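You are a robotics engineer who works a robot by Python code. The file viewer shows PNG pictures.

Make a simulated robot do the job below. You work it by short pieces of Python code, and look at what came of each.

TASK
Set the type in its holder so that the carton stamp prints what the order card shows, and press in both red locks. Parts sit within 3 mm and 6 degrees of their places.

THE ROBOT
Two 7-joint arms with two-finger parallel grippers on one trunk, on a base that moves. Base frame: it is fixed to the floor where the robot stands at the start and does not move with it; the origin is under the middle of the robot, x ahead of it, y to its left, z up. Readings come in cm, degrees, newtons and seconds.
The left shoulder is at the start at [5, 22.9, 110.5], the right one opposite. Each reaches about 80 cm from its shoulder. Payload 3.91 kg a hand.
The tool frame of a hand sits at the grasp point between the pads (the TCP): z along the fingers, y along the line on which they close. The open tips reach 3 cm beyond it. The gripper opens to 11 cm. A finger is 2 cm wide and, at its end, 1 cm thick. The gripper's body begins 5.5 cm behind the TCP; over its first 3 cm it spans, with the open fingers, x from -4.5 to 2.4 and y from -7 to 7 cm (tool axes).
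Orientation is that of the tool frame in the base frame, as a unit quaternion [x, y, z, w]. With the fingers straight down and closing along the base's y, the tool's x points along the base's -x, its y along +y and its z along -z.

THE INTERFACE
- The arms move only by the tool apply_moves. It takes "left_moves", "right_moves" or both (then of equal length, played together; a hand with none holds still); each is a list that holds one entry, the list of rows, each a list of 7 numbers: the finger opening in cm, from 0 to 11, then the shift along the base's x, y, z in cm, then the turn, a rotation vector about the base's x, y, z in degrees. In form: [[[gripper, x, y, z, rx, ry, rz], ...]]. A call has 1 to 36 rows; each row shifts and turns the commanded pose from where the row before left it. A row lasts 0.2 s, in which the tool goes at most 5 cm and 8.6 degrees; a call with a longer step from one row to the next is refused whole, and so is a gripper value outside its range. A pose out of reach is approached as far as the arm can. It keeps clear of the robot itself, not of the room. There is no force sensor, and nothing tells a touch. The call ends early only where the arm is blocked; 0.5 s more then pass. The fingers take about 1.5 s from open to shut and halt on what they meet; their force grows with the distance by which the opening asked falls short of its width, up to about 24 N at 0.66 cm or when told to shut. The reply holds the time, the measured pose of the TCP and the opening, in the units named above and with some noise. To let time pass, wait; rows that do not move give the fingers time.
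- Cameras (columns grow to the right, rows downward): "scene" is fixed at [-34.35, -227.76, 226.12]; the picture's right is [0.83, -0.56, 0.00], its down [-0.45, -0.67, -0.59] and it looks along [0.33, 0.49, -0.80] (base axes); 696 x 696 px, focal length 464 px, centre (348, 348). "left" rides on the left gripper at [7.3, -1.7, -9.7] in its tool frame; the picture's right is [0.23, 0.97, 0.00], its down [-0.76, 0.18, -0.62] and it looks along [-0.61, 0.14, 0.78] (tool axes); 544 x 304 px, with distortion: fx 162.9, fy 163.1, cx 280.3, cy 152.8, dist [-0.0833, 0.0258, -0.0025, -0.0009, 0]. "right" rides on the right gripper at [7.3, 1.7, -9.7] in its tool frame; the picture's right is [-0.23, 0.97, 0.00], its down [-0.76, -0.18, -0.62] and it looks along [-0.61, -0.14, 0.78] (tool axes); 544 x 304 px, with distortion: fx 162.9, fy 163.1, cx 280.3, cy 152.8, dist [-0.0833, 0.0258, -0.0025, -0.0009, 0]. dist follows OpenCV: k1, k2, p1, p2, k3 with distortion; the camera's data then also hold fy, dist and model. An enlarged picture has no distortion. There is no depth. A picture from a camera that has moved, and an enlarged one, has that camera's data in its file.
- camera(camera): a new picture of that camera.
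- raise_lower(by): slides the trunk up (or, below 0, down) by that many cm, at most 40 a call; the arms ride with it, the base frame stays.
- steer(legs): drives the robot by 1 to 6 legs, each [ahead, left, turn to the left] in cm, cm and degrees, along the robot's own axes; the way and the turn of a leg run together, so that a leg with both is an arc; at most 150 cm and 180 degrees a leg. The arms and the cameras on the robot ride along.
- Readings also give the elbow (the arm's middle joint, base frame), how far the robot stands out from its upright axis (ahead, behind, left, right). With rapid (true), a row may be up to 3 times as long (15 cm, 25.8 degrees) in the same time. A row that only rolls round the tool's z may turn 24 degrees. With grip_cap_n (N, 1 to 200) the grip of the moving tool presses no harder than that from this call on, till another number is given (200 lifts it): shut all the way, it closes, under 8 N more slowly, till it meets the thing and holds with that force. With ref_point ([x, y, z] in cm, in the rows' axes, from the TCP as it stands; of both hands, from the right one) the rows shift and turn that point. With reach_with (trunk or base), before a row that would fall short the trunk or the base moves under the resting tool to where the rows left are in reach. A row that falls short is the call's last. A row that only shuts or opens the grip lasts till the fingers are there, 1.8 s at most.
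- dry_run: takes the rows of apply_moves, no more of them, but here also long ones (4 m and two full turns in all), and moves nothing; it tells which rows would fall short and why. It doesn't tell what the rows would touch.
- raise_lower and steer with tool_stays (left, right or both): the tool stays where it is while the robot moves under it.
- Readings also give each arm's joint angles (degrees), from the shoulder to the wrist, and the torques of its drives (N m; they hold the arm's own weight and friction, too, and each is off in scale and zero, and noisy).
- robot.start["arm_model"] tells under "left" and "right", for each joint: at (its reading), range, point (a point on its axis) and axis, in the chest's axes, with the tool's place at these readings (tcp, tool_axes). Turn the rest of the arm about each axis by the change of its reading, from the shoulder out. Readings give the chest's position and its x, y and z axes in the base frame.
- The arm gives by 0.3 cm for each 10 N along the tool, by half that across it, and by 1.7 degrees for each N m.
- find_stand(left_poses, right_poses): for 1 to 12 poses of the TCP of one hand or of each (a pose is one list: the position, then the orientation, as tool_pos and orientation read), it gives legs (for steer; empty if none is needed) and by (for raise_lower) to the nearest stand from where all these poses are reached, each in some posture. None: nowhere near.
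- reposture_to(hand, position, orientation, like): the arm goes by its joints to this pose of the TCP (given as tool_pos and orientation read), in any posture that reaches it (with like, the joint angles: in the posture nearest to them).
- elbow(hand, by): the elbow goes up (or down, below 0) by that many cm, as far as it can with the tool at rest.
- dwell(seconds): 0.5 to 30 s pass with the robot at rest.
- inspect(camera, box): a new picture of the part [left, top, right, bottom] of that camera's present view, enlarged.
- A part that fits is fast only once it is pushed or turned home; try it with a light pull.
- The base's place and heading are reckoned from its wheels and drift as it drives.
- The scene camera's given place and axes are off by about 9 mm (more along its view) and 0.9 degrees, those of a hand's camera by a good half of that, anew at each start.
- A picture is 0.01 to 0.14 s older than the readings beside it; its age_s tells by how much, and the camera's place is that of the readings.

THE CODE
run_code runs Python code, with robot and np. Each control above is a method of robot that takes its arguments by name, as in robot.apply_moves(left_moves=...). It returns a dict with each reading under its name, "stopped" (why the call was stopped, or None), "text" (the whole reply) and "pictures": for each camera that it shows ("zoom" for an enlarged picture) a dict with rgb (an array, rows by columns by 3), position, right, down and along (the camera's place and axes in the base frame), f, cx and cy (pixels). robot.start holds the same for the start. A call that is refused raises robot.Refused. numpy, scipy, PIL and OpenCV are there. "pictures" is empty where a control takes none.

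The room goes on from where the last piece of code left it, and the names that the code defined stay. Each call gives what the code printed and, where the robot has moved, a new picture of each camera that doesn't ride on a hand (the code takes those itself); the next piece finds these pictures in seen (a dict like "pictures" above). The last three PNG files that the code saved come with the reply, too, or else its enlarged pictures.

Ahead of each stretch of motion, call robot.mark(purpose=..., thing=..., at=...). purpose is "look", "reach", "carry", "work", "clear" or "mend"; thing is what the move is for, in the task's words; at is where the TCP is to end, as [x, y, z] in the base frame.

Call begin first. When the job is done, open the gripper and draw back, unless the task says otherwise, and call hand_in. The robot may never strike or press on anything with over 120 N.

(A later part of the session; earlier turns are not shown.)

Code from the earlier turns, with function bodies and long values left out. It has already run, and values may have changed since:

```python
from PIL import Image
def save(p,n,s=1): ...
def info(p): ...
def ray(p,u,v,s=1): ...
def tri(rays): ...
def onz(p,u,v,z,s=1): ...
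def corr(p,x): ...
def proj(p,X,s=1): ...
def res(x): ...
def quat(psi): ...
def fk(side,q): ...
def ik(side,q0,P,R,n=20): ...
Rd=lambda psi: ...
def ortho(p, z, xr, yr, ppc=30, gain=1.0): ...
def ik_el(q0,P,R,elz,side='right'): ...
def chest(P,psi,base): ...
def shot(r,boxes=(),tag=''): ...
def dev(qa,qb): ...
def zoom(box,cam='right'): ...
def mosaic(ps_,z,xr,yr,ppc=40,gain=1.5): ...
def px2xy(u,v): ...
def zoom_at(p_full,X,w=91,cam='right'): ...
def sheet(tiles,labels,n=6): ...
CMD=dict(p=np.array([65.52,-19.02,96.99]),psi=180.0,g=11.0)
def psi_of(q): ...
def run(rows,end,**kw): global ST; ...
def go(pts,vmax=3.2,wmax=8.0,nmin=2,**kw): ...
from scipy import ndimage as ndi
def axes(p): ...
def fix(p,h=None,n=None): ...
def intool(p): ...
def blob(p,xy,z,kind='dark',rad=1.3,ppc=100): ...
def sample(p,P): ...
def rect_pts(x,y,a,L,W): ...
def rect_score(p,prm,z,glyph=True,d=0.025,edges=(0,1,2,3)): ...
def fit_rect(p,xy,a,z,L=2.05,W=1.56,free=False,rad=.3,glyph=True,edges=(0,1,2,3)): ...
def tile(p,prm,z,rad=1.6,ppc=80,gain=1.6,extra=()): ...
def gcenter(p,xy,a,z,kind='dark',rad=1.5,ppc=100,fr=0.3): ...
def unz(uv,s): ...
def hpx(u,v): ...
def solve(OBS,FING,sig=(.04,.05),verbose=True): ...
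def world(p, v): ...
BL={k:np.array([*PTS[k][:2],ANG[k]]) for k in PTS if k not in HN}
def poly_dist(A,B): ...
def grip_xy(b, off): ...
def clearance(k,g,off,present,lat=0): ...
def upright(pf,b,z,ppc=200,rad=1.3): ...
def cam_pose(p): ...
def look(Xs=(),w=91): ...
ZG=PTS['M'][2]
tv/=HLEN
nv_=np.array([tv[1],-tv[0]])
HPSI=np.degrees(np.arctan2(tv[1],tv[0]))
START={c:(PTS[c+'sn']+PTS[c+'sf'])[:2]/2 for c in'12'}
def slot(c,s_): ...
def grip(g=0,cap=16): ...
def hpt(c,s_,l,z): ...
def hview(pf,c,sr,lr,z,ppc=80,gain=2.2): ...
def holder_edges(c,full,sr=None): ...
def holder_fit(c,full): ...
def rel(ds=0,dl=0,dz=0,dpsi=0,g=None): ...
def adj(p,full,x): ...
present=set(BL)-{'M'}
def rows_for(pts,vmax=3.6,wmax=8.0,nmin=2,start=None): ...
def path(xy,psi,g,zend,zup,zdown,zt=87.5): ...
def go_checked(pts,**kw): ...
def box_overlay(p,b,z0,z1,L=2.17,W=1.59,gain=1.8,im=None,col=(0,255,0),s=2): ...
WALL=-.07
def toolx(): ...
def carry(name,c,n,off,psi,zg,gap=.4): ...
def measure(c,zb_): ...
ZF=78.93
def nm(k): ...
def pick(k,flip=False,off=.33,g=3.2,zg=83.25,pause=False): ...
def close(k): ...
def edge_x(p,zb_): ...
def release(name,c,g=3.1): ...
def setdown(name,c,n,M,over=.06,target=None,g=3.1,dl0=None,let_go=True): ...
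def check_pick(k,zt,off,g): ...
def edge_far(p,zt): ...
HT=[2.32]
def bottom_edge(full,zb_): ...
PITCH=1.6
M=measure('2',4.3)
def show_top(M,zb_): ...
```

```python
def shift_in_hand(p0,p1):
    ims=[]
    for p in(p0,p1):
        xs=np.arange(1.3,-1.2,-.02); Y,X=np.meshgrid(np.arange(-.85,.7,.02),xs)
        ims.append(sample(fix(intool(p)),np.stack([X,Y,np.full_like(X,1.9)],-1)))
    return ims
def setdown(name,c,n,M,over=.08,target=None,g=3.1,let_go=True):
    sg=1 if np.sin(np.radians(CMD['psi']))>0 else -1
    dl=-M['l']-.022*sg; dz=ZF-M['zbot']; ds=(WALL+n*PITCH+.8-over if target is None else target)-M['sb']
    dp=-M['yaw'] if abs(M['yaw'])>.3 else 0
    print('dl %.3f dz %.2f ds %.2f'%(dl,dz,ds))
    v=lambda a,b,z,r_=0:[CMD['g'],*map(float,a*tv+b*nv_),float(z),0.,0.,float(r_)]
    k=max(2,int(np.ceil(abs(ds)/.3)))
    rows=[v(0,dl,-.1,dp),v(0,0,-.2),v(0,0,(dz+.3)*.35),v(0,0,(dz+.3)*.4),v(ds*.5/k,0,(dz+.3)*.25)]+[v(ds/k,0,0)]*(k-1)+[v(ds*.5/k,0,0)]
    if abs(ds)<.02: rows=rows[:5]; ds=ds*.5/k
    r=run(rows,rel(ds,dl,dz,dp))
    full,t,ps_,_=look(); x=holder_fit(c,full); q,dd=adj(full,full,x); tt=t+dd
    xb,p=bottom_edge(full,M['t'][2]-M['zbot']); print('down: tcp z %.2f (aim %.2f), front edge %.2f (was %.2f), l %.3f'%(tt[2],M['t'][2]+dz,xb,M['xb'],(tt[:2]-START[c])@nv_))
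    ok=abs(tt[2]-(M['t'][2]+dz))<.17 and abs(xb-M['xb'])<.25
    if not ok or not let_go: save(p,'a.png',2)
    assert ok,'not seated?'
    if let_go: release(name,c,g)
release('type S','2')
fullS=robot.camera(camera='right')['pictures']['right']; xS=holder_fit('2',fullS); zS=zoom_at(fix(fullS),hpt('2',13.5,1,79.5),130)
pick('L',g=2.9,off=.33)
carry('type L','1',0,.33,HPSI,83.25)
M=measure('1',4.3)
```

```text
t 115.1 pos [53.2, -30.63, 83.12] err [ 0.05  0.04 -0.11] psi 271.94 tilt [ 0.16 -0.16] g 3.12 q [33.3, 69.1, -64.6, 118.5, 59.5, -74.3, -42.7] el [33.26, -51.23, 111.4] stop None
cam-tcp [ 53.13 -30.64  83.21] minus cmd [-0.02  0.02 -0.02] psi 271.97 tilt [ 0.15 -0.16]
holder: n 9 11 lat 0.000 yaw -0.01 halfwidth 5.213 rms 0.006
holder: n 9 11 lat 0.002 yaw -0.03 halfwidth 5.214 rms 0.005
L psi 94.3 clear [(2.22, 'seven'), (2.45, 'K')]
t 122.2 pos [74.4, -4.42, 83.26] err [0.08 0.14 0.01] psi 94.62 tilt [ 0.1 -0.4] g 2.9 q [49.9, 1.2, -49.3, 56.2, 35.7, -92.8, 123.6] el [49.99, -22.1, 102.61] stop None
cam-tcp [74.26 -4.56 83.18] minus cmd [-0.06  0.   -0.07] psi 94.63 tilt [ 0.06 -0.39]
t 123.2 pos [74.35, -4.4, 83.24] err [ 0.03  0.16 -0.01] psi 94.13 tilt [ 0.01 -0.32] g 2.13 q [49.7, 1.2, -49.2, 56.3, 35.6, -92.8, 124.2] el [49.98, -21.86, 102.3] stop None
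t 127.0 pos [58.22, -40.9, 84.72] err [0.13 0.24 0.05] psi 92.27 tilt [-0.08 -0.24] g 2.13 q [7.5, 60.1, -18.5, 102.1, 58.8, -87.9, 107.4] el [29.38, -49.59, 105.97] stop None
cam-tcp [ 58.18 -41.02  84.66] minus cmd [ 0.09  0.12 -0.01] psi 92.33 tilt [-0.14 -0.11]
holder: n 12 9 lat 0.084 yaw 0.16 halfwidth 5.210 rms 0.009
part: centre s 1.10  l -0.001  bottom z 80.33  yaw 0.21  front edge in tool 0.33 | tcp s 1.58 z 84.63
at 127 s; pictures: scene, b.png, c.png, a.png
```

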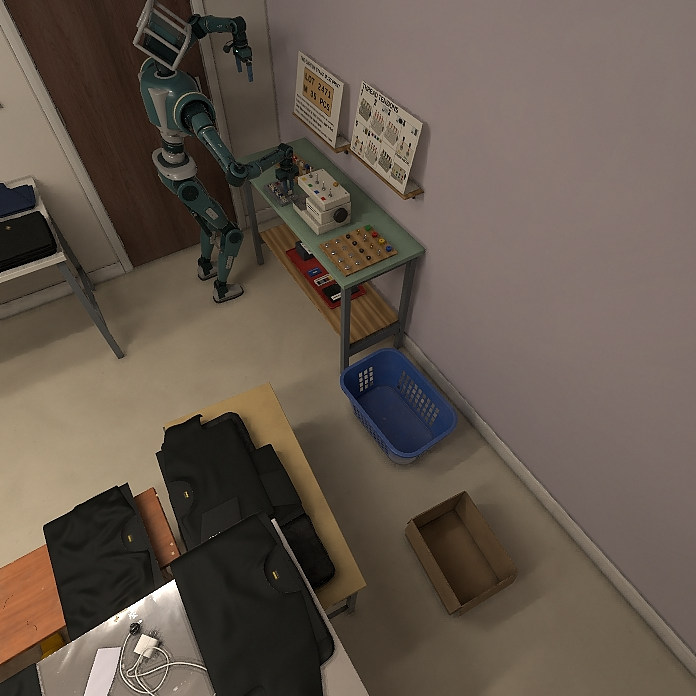

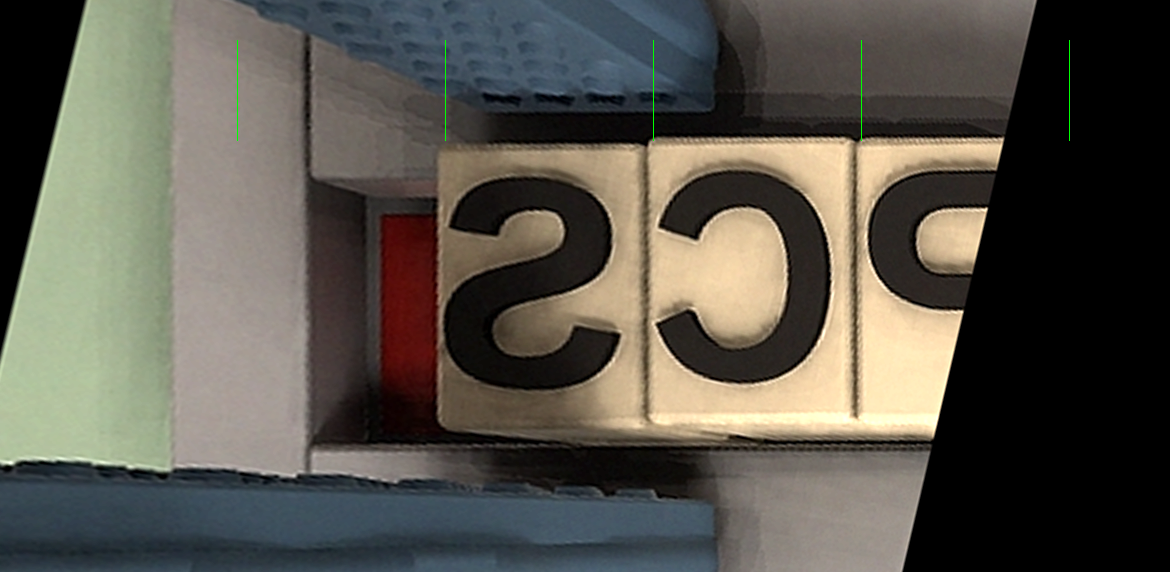

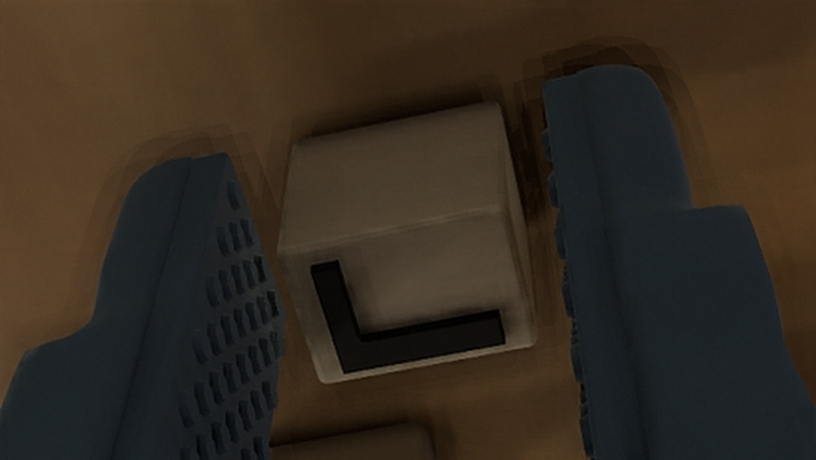

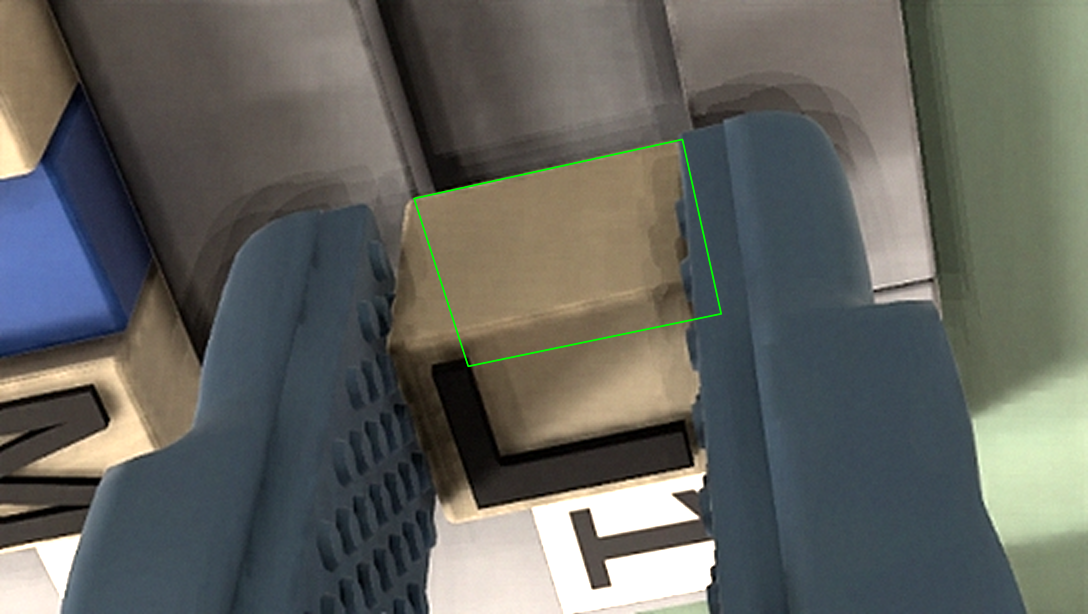

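```python
setdown('type L','1',0,M,over=.05)
pick('O',off=.33)
carry('type O','1',1,.33,HPSI,83.25)
M=measure('1',4.3)
```

```text
dl -0.021 dz -1.40 ds -0.42
t 128.8 pos [58.22, -41.46, 83.18] err [ 0.14  0.11 -0.09] psi 92.27 tilt [-0.08 -0.24] g 2.13 q [7.1, 59.2, -19.2, 100.0, 57.7, -86.2, 106.2] el [29.59, -49.1, 105.71] stop None
cam-tcp [ 58.2  -41.38  83.24] minus cmd [ 0.12  0.18 -0.03] psi 92.28 tilt [-0.25 -0.18]
holder: n 11 9 lat 0.098 yaw 0.35 halfwidth 5.214 rms 0.008
down: tcp z 83.20 (aim 83.23), front edge 0.32 (was 0.33), l -0.006
t 129.4 pos [58.22, -41.48, 83.17] err [ 0.14  0.09 -0.1 ] psi 91.94 tilt [-0.08  0.08] g 3.1 q [6.7, 59.2, -18.8, 100.0, 58.0, -85.8, 106.3] el [29.42, -49.28, 105.64] stop None
cam-tcp [ 58.11 -41.52  83.14] minus cmd [ 0.03  0.05 -0.13] psi 91.86 tilt [0.   0.02]
holder: n 11 9 lat 0.049 yaw 0.32 halfwidth 5.175 rms 0.008
O psi 95.7 clear [(1.18, 'r1'), (4.03, 'r1')]
t 132.6 pos [67.56, -16.73, 83.36] err [0.06 0.14 0.11] psi 95.59 tilt [0.08 0.08] g 3.1 q [35.2, 24.3, -43.5, 88.2, 40.6, -99.3, 122.9] el [43.5, -34.42, 98.88] stop None
cam-tcp [ 67.47 -16.83  83.2 ] minus cmd [-0.03  0.04 -0.05] psi 95.57 tilt [-0.05  0.25]
t 133.6 pos [67.56, -16.72, 83.36] err [0.06 0.15 0.11] psi 95.59 tilt [0.08 0.08] g 2.11 q [35.2, 24.3, -43.5, 88.2, 40.6, -99.3, 122.9] el [43.5, -34.42, 98.88] stop None
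t 136.5 pos [58.14, -39.48, 84.64] err [ 0.11  0.07 -0.03] psi 92.11 tilt [-0.08 -0.08] g 2.11 q [8.1, 59.2, -19.8, 104.0, 58.1, -88.4, 110.0] el [29.64, -48.81, 105.69] stop None
cam-tcp [ 58.13 -39.55  84.64] minus cmd [ 0.1  -0.   -0.03] psi 92.09 tilt [-0.04  0.12]
holder: n 12 9 lat 0.175 yaw 0.29 halfwidth 5.205 rms 0.011
part: centre s 2.55  l -0.084  bottom z 80.32  yaw -0.16  front edge in tool 0.26 | tcp s 3.08 z 84.62
at 137 s; pictures: scene, b.png, c.png, a.png
```

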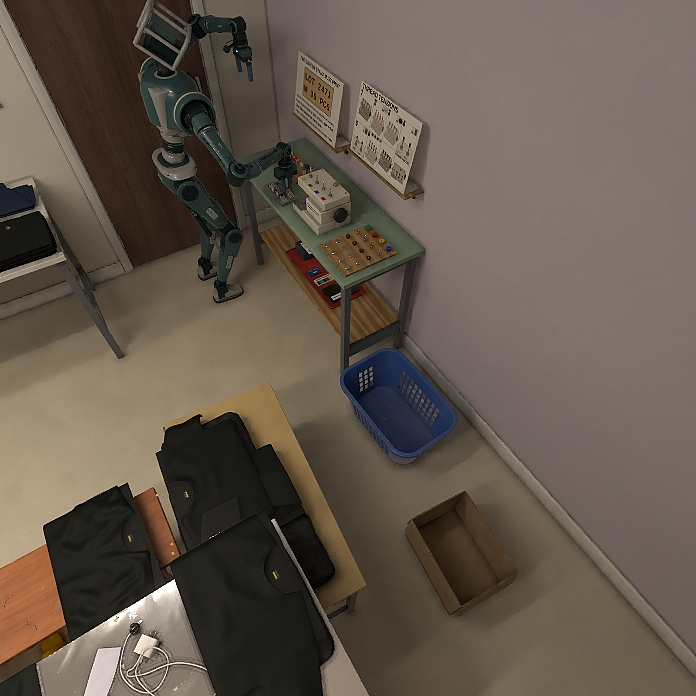

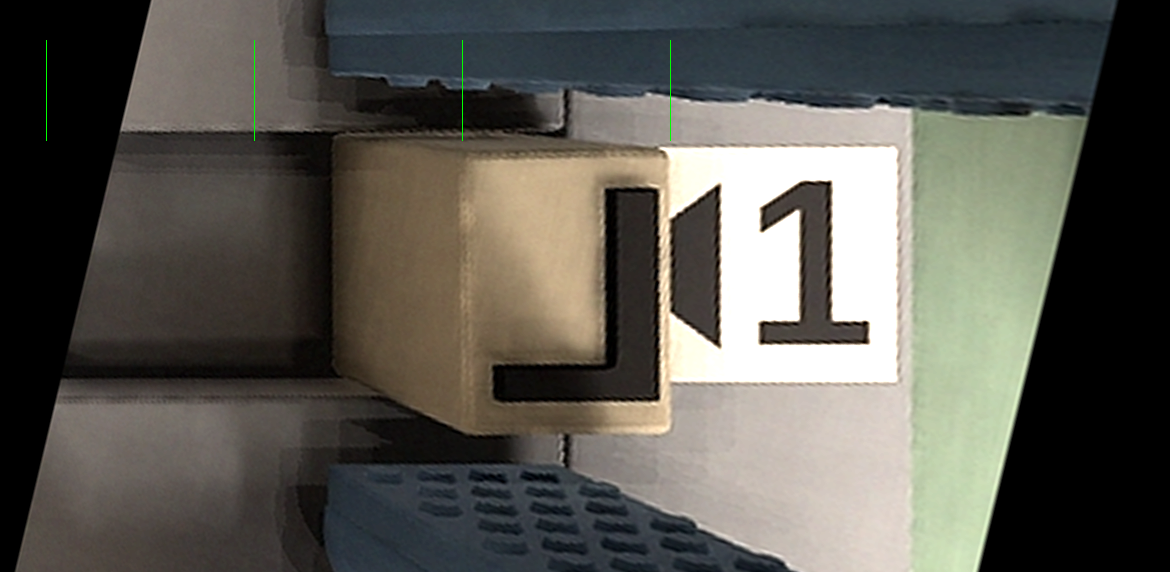

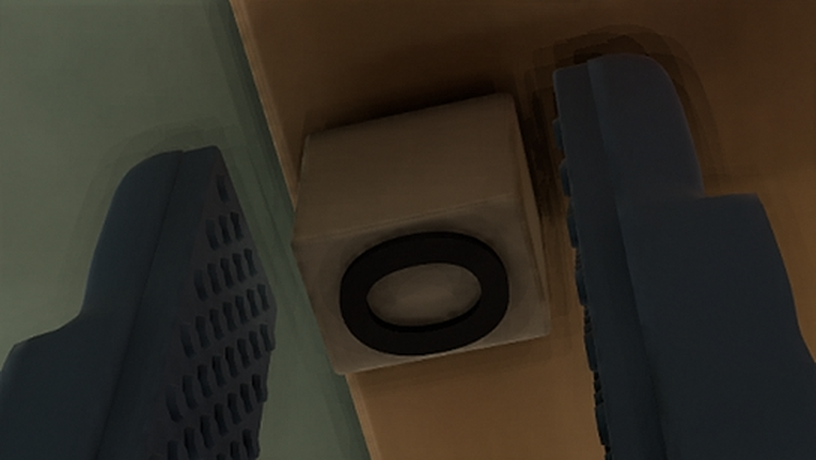

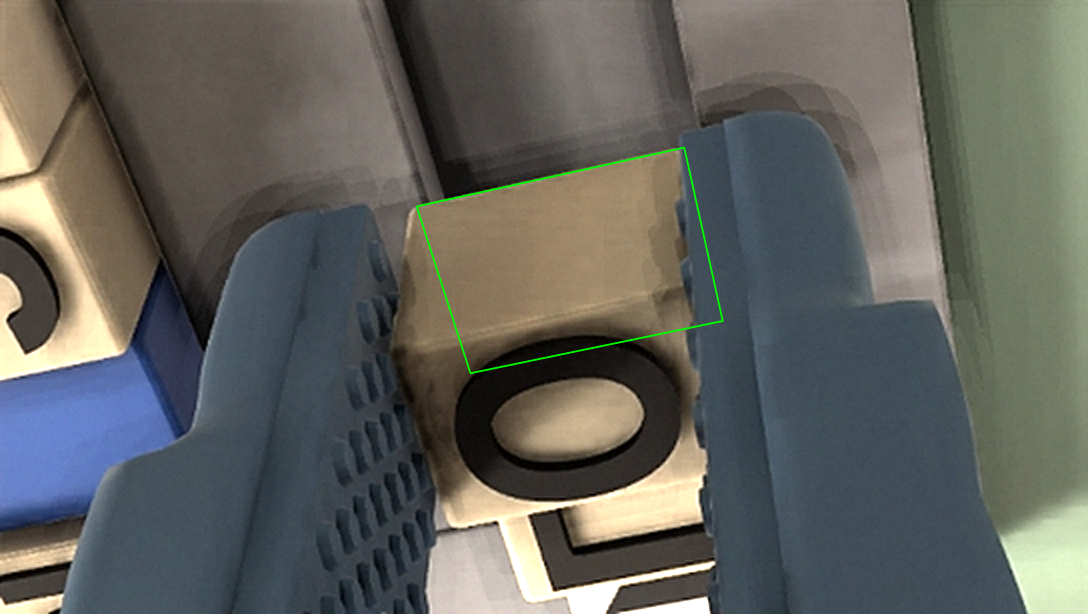

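```python
def setdown1(name,n,M,**kw):
    sg=1 if np.sin(np.radians(CMD['psi']))>0 else -1
    M=dict(M); M['l']=M['l']-.022*sg-.015+.01*sg
    setdown(name,'1',n,M,**kw)
setdown1('type O',1,M)
pick('two',flip=True,off=.2)
d=slot('1',8.5+.2)
robot.mark(purpose='carry',thing='type 2',at=[*map(float,d),83.25])
go_checked(path(d,HPSI+180,0,83.25+1.42,83.25+2.7,83.25+2.9,zt=83.25+4.2))
M=measure('1',4.3); show_top(M,4.3)
```

```text
dl 0.089 dz -1.39 ds -0.30
t 138.2 pos [58.22, -39.81, 83.25] err [ 0.09  0.03 -0.03] psi 92.11 tilt [-0.08 -0.08] g 2.11 q [7.8, 58.2, -20.5, 101.8, 57.0, -86.7, 108.7] el [29.73, -48.67, 104.94] stop None
cam-tcp [ 58.12 -39.85  83.08] minus cmd [-0.02 -0.01 -0.2 ] psi 92.16 tilt [-0.12  0.14]
holder: n 9 9 lat 0.072 yaw 0.28 halfwidth 5.155 rms 0.007
down: tcp z 83.19 (aim 83.23), front edge 0.25 (was 0.26), l 0.036
t 138.8 pos [58.22, -39.82, 83.25] err [ 0.09  0.02 -0.03] psi 92.11 tilt [-0.08 -0.08] g 3.15 q [7.8, 58.2, -20.5, 101.8, 57.0, -86.7, 108.8] el [29.73, -48.67, 104.94] stop None
cam-tcp [ 58.13 -39.86  83.08] minus cmd [-0.01 -0.02 -0.2 ] psi 92.15 tilt [-0.11  0.09]
holder: n 9 9 lat 0.077 yaw 0.32 halfwidth 5.155 rms 0.008
two psi 85.1 clear [(1.57, 'r2'), (1.14, 'T')]
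t 142.2 pos [76.7, -17.75, 83.35] err [0.03 0.19 0.1 ] psi 85.22 tilt [-0.1 -0.4] g 3.15 q [48.0, 14.6, -41.7, 59.2, 38.2, -93.0, 119.9] el [48.99, -29.52, 102.46] stop None
cam-tcp [ 76.65 -17.89  83.13] minus cmd [-0.02  0.04 -0.12] psi 85.23 tilt [-0.13 -0.17]
t 143.1 pos [76.7, -17.74, 83.36] err [0.03 0.2  0.11] psi 85.38 tilt [-0.01 -0.32] g 2.11 q [48.0, 14.6, -41.7, 59.3, 38.1, -93.0, 120.0] el [48.99, -29.52, 102.46] stop None
t 150.6 pos [57.86, -33.64, 84.69] err [0.02 0.27 0.02] psi 272.27 tilt [-0.16 -0.17] g 2.11 q [35.2, 67.0, -58.4, 109.3, 64.9, -77.9, -52.8] el [34.19, -50.58, 111.12] stop None
cam-tcp [ 57.82 -33.68  84.55] minus cmd [-0.02  0.23 -0.12] psi 272.21 tilt [-0.14 -0.21]
holder: n 9 11 lat 0.029 yaw 0.03 halfwidth 5.177 rms 0.005
part: centre s 8.84  l -0.048  bottom z 80.31  yaw 0.23  front edge in tool 0.81 | tcp s 8.87 z 84.61
at 151 s; pictures: scene, b.png, c.png, a.png
```

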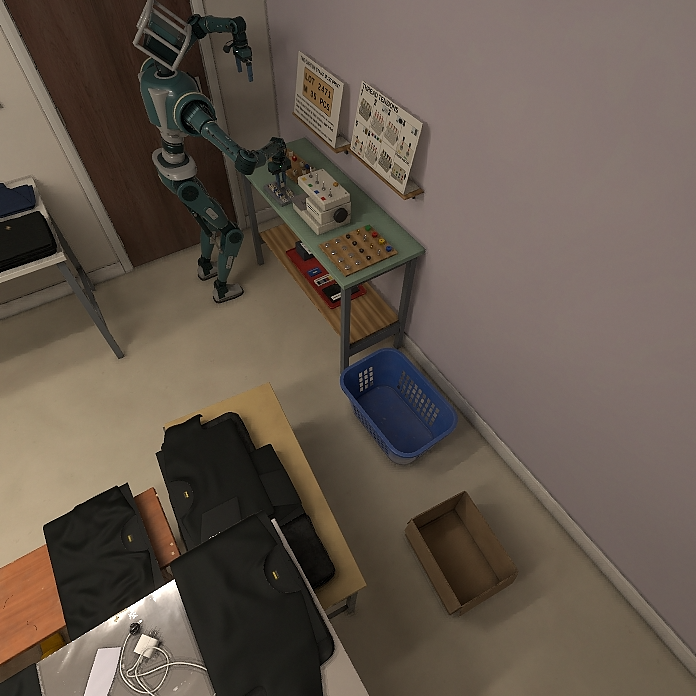

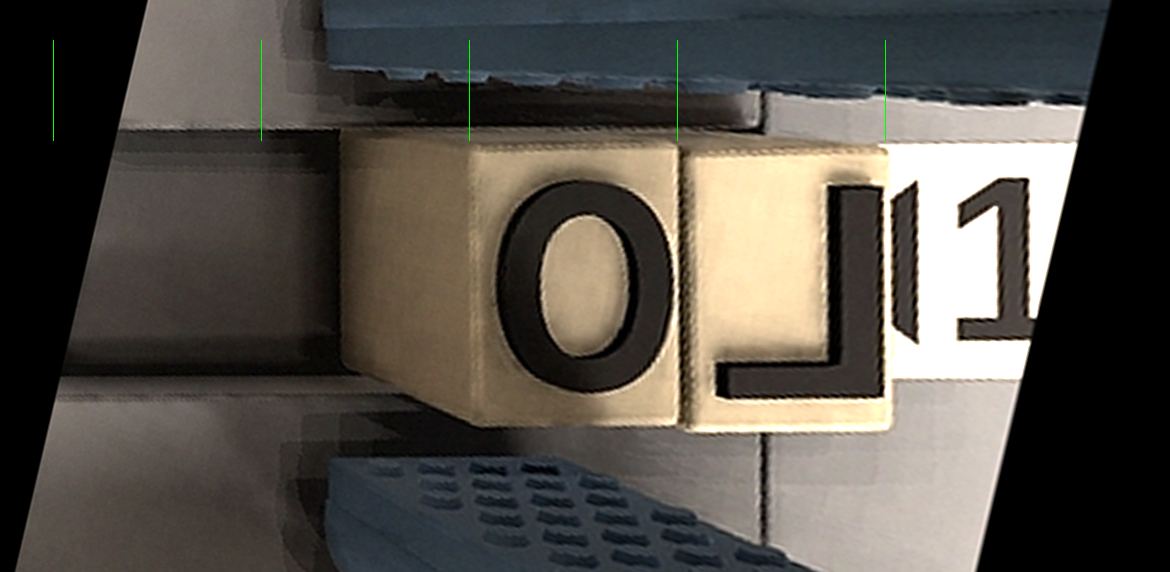

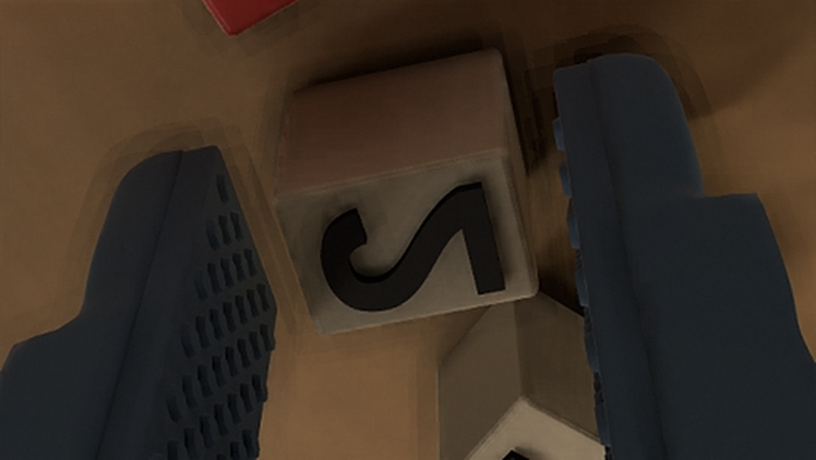

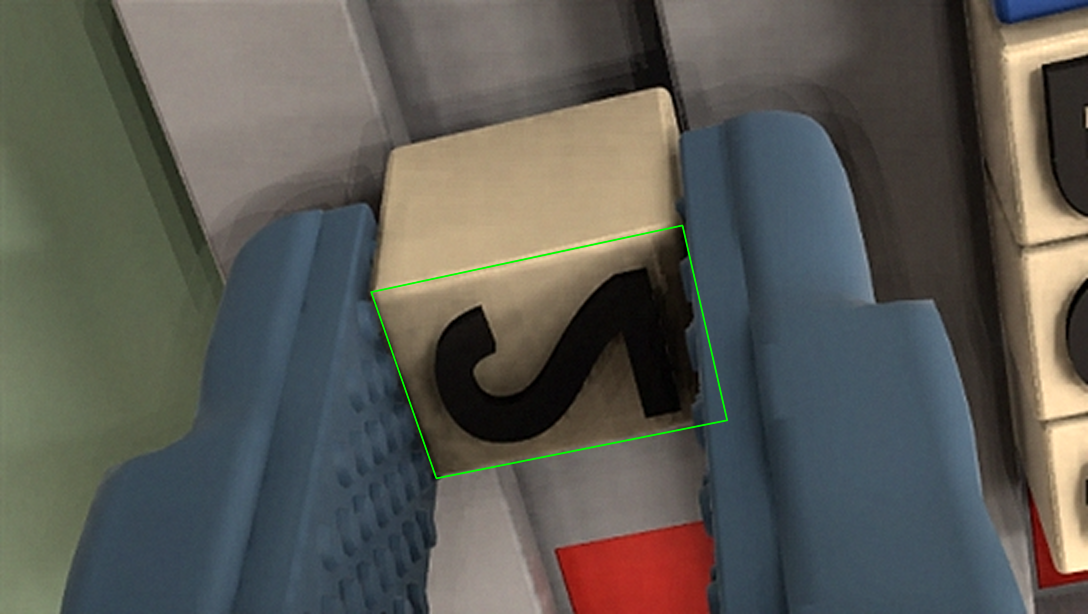

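```python
setdown1('type 2',4,M,target=8.55)
for off in(.4,.5,.6,.7,.8): print(off,[(float(a),o) for a,o in clearance('T',2.8,off,present)])
pick('T',flip=True,off=.62,g=2.8,pause=True)
full,t,zb=check_pick('T',81.25,.62,2.8)
X,sz=gcenter(fix(zb),BL['T'][:2],BL['T'][2],ZG); print('T seen-map',(X[:2]-BL['T'][:2]).round(2),sz,'in tool',(cam_pose(full)[1].T@(X-t)).round(2))
```

```text
dl 0.073 dz -1.38 ds -0.29
t 152.1 pos [57.97, -33.86, 83.39] err [0.05 0.34 0.1 ] psi 272.27 tilt [-0.16 -0.17] g 2.11 q [34.2, 66.3, -59.0, 107.6, 63.9, -76.2, -53.5] el [34.34, -50.57, 110.16] stop None
cam-tcp [ 57.89 -34.    83.33] minus cmd [-0.03  0.19  0.04] psi 272.10 tilt [-0.06 -0.3 ]
holder: n 9 11 lat 0.047 yaw -0.00 halfwidth 5.215 rms 0.006
down: tcp z 83.29 (aim 83.23), front edge 0.82 (was 0.81), l -0.003
t 152.7 pos [57.95, -33.89, 83.38] err [0.03 0.31 0.09] psi 272.11 tilt [ 0. -0.] g 3.14 q [34.0, 66.5, -58.8, 107.6, 64.1, -75.8, -53.6] el [34.26, -50.74, 110.34] stop None
cam-tcp [ 57.97 -34.07  83.25] minus cmd [ 0.04  0.13 -0.04] psi 272.19 tilt [0.1  0.05]
holder: n 9 11 lat 0.158 yaw -0.13 halfwidth 5.182 rms 0.009
0.4 [(0.23, 'b2'), (2.95, 'r2')]
0.5 [(0.29, 'b2'), (2.9, 'r2')]
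0.6 [(0.35, 'b2'), (2.86, 'r2')]
0.7 [(0.4, 'b2'), (2.82, 'r2')]
0.8 [(0.46, 'b2'), (2.77, 'r2')]
T psi 217.4 clear [(0.36, 'b2'), (2.85, 'r2')]
t 155.7 pos [77.68, -20.44, 85.32] err [-0.09  0.26  0.02] psi 217.56 tilt [-0.22  0.29] g 2.87 q [56.6, 22.3, -57.4, 58.4, 55.0, -88.1, -9.7] el [50.77, -33.02, 106.06] stop None
cam-tcp [ 77.62 -20.61  85.24] minus cmd [-0.15  0.09 -0.06] psi 217.43 tilt [-0.15  0.15]
T seen-map [-0.05 -0.1 ] (np.float64(1.61), np.float64(1.32)) in tool [ 0.65 -0.23  3.84]
at 156 s; pictures: scene, b.png, a.png
```

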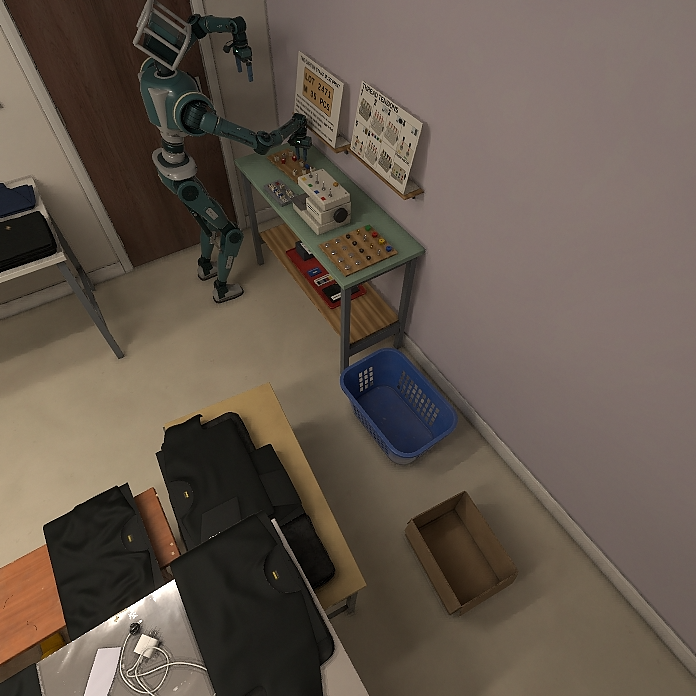

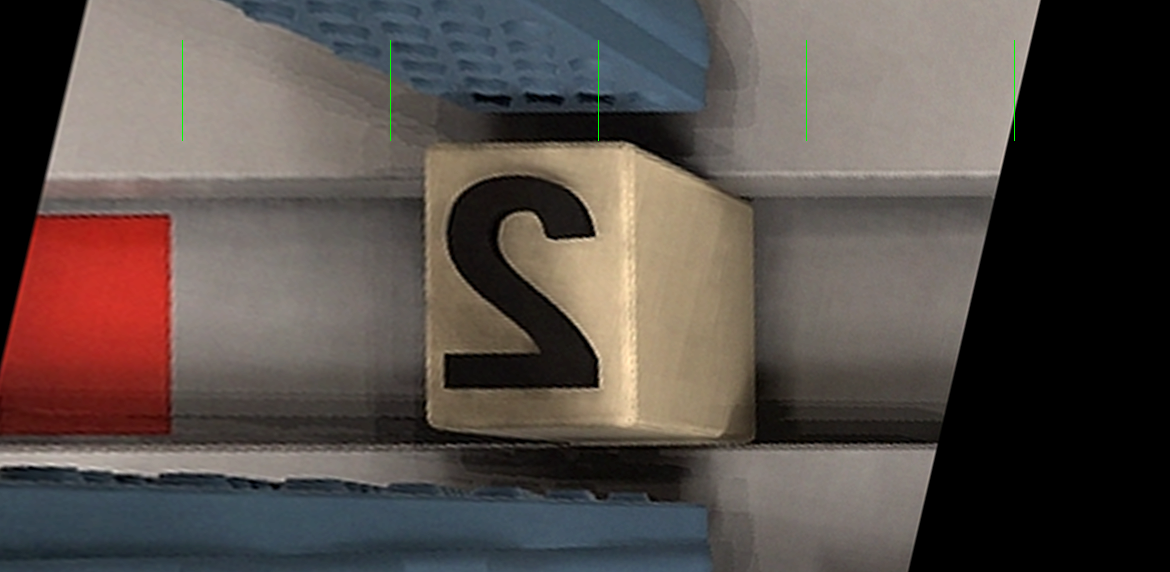

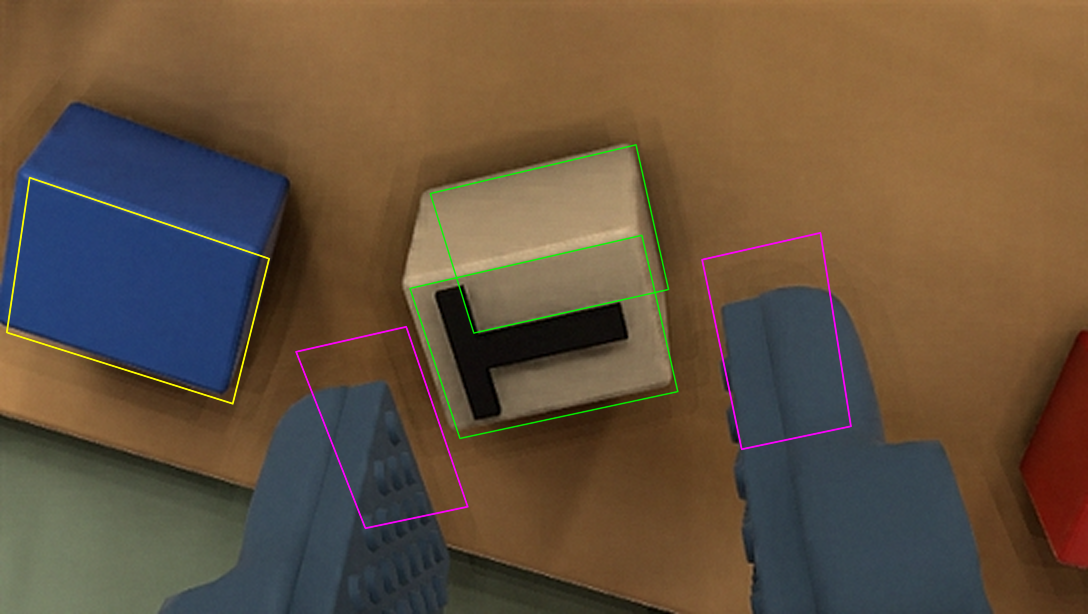

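```python
R=cam_pose(full)[1]; xy=CMD['p'][:2]+R[:2,1]*(-.21)+R[:2,0]*.03
go([(*xy,84.8,CMD['psi'],2.8,1),(*xy,83.27,CMD['psi'],2.8,2)])
close('T'); CMD['p']=CMD['p']+[0,.08,0]; ZF=78.96
carry('type T','1',2,.62,HPSI+180,83.25)
M=measure('1',4.3); show_top(M,4.3)
save(zoom([255,150,335,230],'scene'),'b.png',1.3)
```

```text
t 156.7 pos [77.92, -20.78, 83.19] err [ 0.05  0.11 -0.08] psi 217.56 tilt [-0.07  0.22] g 2.87 q [55.6, 21.2, -57.7, 55.1, 54.3, -85.3, -11.4] el [50.27, -32.55, 105.73] stop None
cam-tcp [ 77.84 -20.85  83.24] minus cmd [-0.03  0.04 -0.03] psi 217.57 tilt [-0.08  0.12]
t 157.4 pos [77.95, -20.65, 83.31] err [0.08 0.24 0.04] psi 217.70 tilt [0.03 0.25] g 2.13 q [55.6, 21.3, -57.7, 55.3, 54.3, -85.4, -11.3] el [50.27, -32.55, 105.73] stop None
t 160.8 pos [57.99, -37.51, 84.57] err [ 0.02  0.15 -0.1 ] psi 272.11 tilt [-0.08  0.08] g 2.13 q [34.0, 71.1, -57.3, 106.1, 68.2, -74.3, -59.1] el [32.98, -51.55, 112.62] stop None
cam-tcp [ 57.89 -37.65  84.6 ] minus cmd [-0.08  0.   -0.07] psi 272.14 tilt [-0.01 -0.12]
holder: n 9 11 lat 0.002 yaw 0.07 halfwidth 5.189 rms 0.006
part: centre s 4.42  l -0.076  bottom z 80.34  yaw 0.12  front edge in tool 1.37 | tcp s 5.00 z 84.64
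at 161 s; pictures: scene, c.png, a.png, b.png
```

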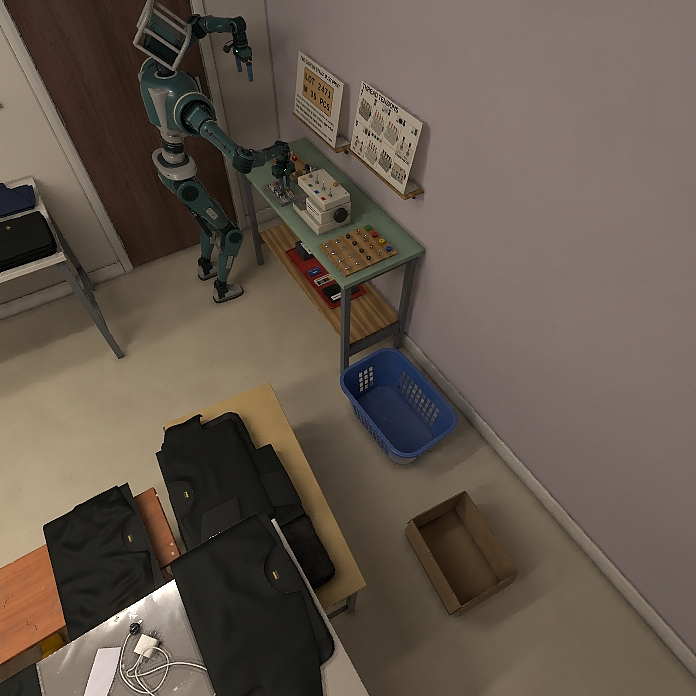

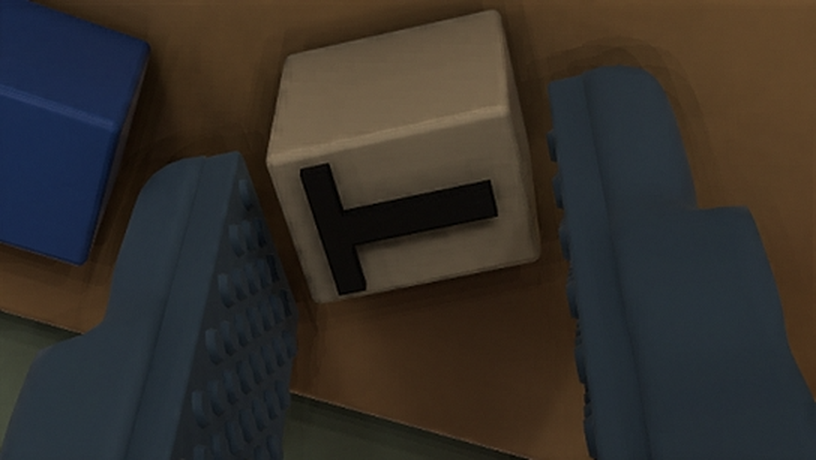

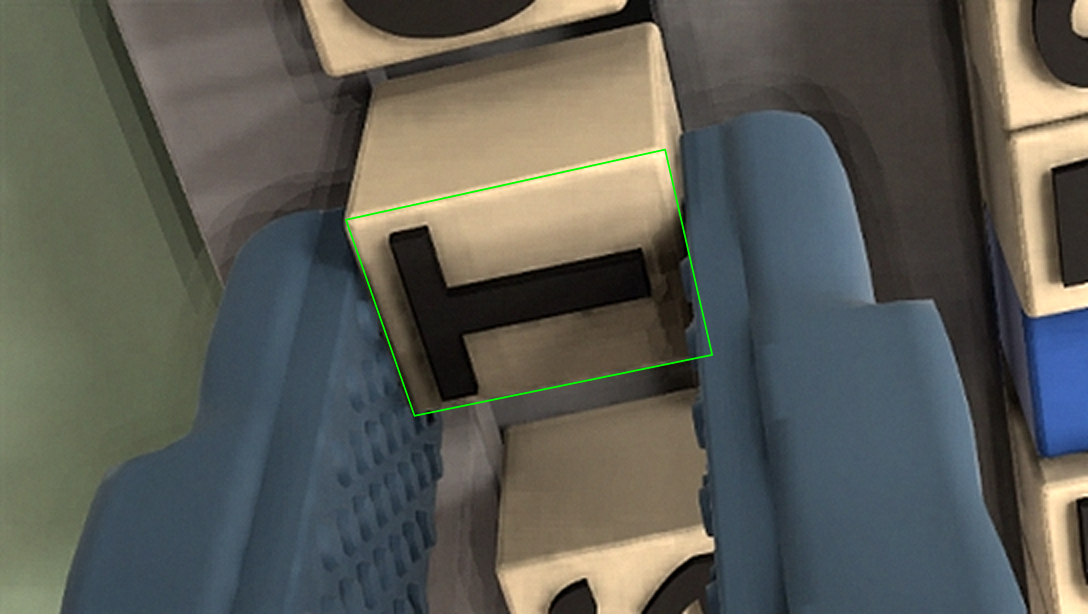

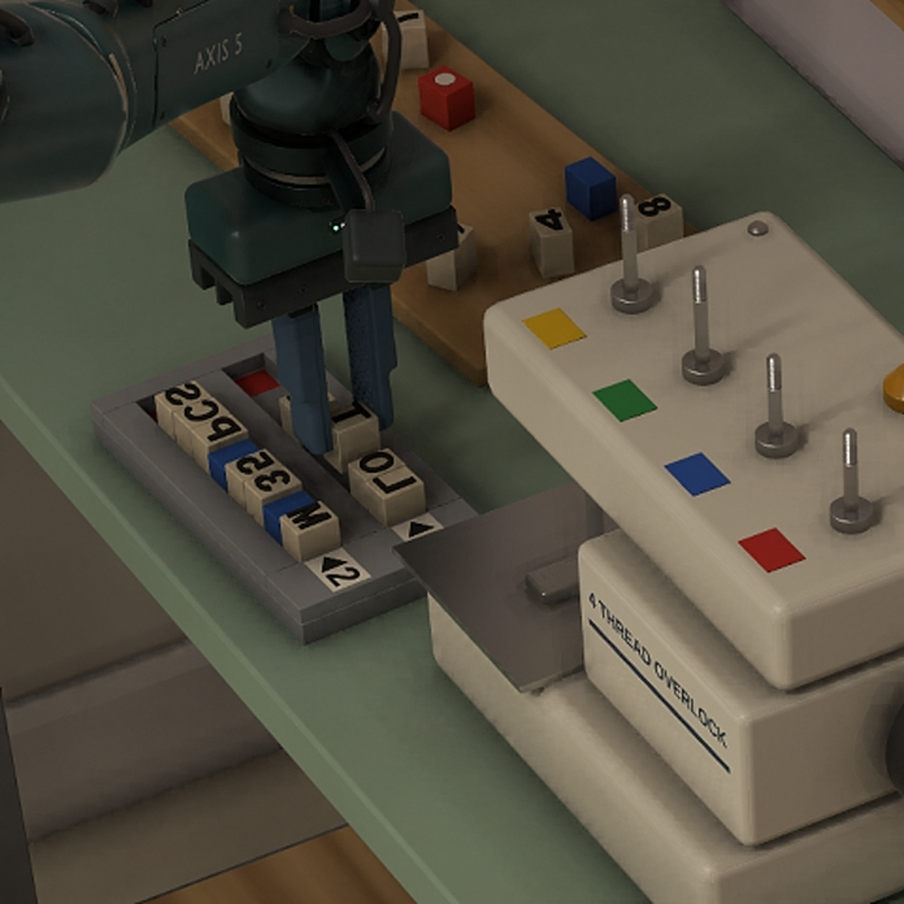

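```python
def edge_near(p,z,x0,kind,rad=.42):
    """edge near tool x0 on the plane z: strongest colour step"""
    pt=fix(intool(p)); xs=np.arange(x0-rad,x0+rad,.01); Y,X=np.meshgrid(np.linspace(-.9,.5,25),xs)
    v=np.median(sample(pt,np.stack([X,Y,np.full_like(X,z)],-1)),1); v=ndi.gaussian_filter1d(v,1.5,axis=0)
    c=dict(t=v[:,0]+v[:,1]-2.2*v[:,2],b=v[:,2]-v[:,0],r=v[:,0]-v[:,1])[kind[0]]
    d=np.gradient(c)*(1 if kind[1]=='f' else -1)
    if kind=='tf': d=np.abs(np.gradient(v[:,1]-.8*v[:,2]))+np.abs(d)*.3
    return xs[np.argmax(d[3:-3])+3]
KIND=['t']; XB=[.45]
def bottom_edge(full,zb_):
    t,R=cam_pose(full); p=zoom_at(fix(full),t+[0,0,-2.6])
    return (edge_near(p,zb_,XB[0],KIND[0]+'n') if R[1,0]>0 else edge_near(p,zb_-HT[0],XB[0]-1.57,KIND[0]+'f',.25)+1.57),p
XB[0]=1.37; print(bottom_edge(M['full'],4.3)[0])
setdown1('type T',2,M)
pick('b2',off=.33,g=3.1,zg=83.15)
KIND[0]='b'; XB[0]=.4; HT[0]=1.95
d=slot('1',5.88+.38)
robot.mark(purpose='carry',thing='blue spacer',at=[*map(float,slot('1',5.53+.38)),83.15])
go_checked(path(d,HPSI,0,83.15+1.42,83.15+2.7,83.15+2.9,zt=83.15+4.2))
M=measure('1',4.2)
```

```text
1.3600000000000003
dl 0.101 dz -1.38 ds -0.57
t 162.4 pos [58.03, -38.09, 83.21] err [-0.06  0.13 -0.08] psi 272.11 tilt [-0.    0.16] g 2.13 q [33.0, 70.3, -57.8, 103.8, 67.6, -72.5, -60.4] el [32.97, -51.76, 111.9] stop None
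cam-tcp [ 58.04 -38.07  83.28] minus cmd [-0.05  0.15 -0.02] psi 272.13 tilt [-0.02  0.05]
holder: n 9 11 lat 0.052 yaw 0.14 halfwidth 5.216 rms 0.005
down: tcp z 83.24 (aim 83.26), front edge 1.36 (was 1.37), l 0.007
t 163.0 pos [57.99, -38.14, 83.27] err [-0.1   0.08 -0.02] psi 271.94 tilt [0.08 0.24] g 3.11 q [32.9, 70.4, -57.8, 103.8, 67.7, -72.5, -60.5] el [32.82, -51.28, 111.98] stop None
cam-tcp [ 58.   -38.16  83.27] minus cmd [-0.09  0.06 -0.03] psi 272.13 tilt [-0.02  0.06]
holder: n 9 11 lat 0.036 yaw 0.15 halfwidth 5.211 rms 0.006
b2 psi 183.6 clear [(4.06, 'four'), (1.35, 'eight')]
t 167.4 pos [78.2, -24.74, 83.21] err [-0.06 -0.    0.06] psi 183.67 tilt [-0.    0.11] g 3.11 q [54.6, 23.8, -53.7, 53.7, 53.0, -85.6, 17.2] el [49.62, -34.08, 105.58] stop None
cam-tcp [ 78.21 -24.8   83.12] minus cmd [-0.05 -0.06 -0.03] psi 183.78 tilt [-0.15  0.07]
t 168.2 pos [78.19, -24.74, 83.19] err [-0.07 -0.    0.04] psi 183.67 tilt [-0.    0.11] g 2.11 q [54.6, 23.8, -53.7, 53.7, 53.0, -85.6, 17.2] el [49.62, -34.08, 105.58] stop None
t 172.7 pos [57.93, -36.27, 84.52] err [ 0.01  0.08 -0.05] psi 92.11 tilt [ 0.24 -0.08] g 2.11 q [12.6, 59.8, -27.7, 107.3, 57.9, -87.3, 116.6] el [30.94, -49.15, 105.95] stop None
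cam-tcp [ 57.9  -36.28  84.42] minus cmd [-0.02  0.07 -0.15] psi 92.31 tilt [0.16 0.08]
holder: n 7 9 lat 0.108 yaw 0.27 halfwidth 5.178 rms 0.012
part: centre s 5.78  l -0.096  bottom z 80.27  yaw 0.08  front edge in tool 0.27 | tcp s 6.31 z 84.47
at 173 s; pictures: scene, b.png, c.png, a.png
```

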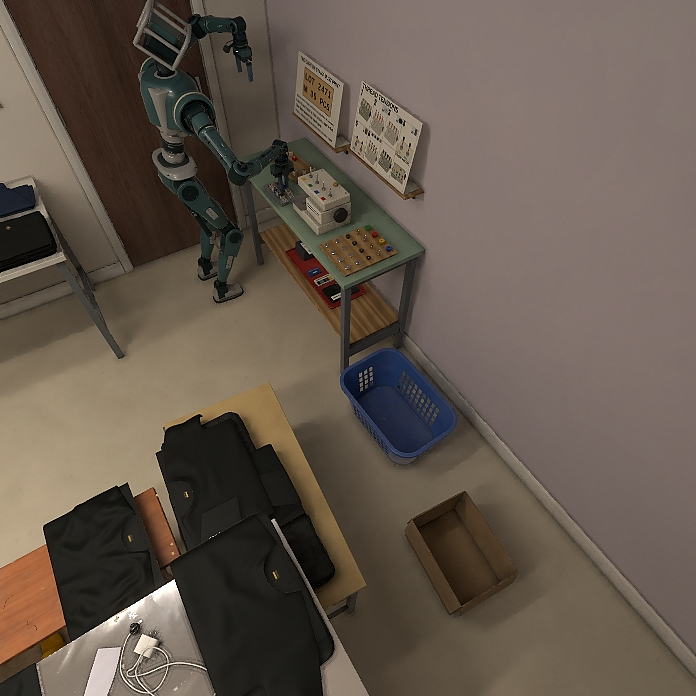

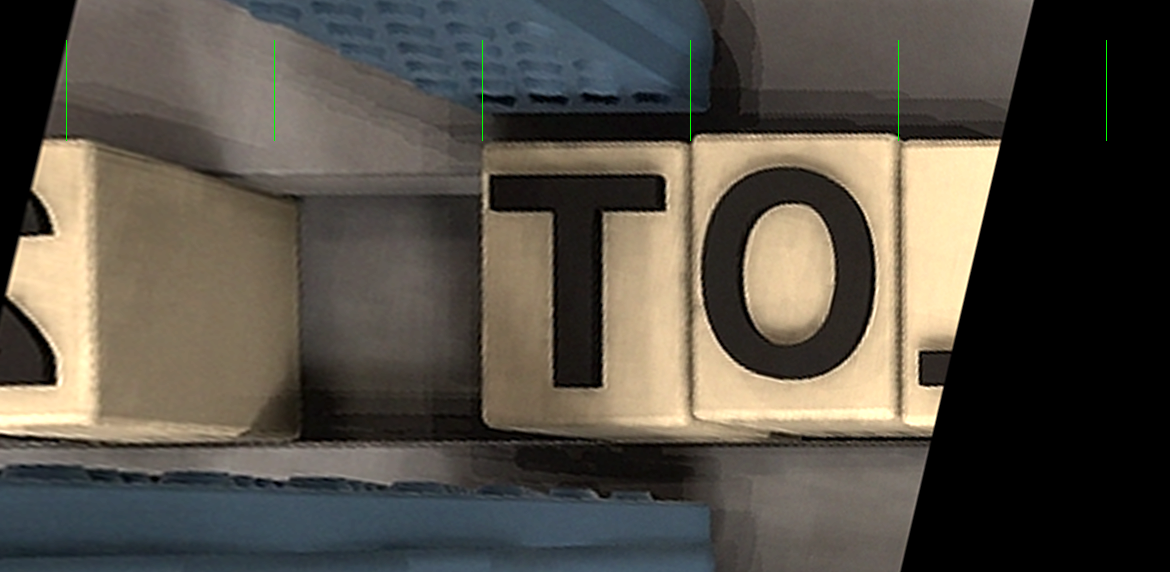

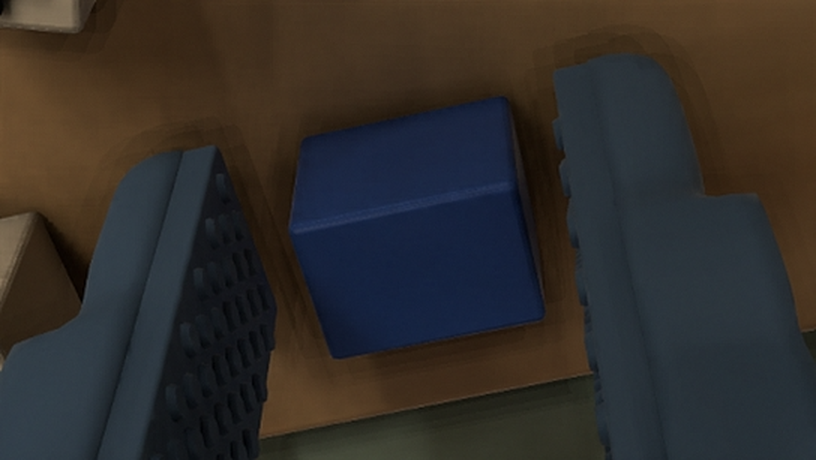

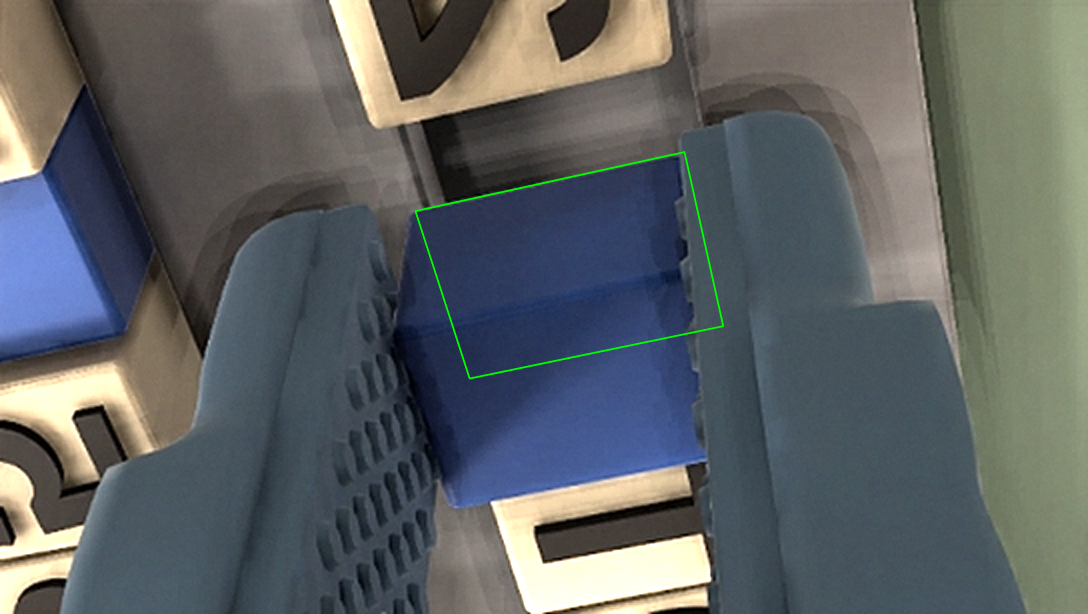

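```python
setdown1('blue spacer',3,M)
pick('four',flip=True,off=.42)
KIND[0]='t'; XB[0]=1.2; HT[0]=2.32
d=slot('1',10.5+.4)
robot.mark(purpose='carry',thing='type 4',at=[*map(float,slot('1',8.73+.4)),83.25])
go_checked(path(d,HPSI+180,0,83.25+1.42,83.25+2.7,83.25+2.9,zt=83.25+4.2))
M=measure('1',4.3); show_top(M,4.3)
```

```text
dl 0.101 dz -1.31 ds -0.33
t 174.3 pos [57.96, -36.62, 83.16] err [-0.08  0.06 -0.1 ] psi 92.11 tilt [ 0.24 -0.08] g 2.11 q [12.0, 59.0, -28.3, 105.2, 56.9, -85.6, 115.4] el [30.65, -49.01, 105.29] stop None
cam-tcp [ 57.92 -36.69  83.2 ] minus cmd [-0.11 -0.01 -0.05] psi 92.26 tilt [ 0.15 -0.05]
holder: n 9 9 lat 0.010 yaw 0.34 halfwidth 5.227 rms 0.012
down: tcp z 83.14 (aim 83.16), front edge 0.72 (was 0.27), l -0.044
Traceback (most recent call last):
  File "code62", line 2, in <module>
    setdown1('blue spacer',3,M)
    ~~~~~~~~^^^^^^^^^^^^^^^^^^^
  File "code58", line 5, in setdown1
    setdown(name,'1',n,M,**kw)
    ~~~~~~~^^^^^^^^^^^^^^^^^^^
  File "code56", line 22, in setdown
    assert ok,'not seated?'
           ^^
AssertionError: not seated?
at 174 s; pictures: scene, a.png
```

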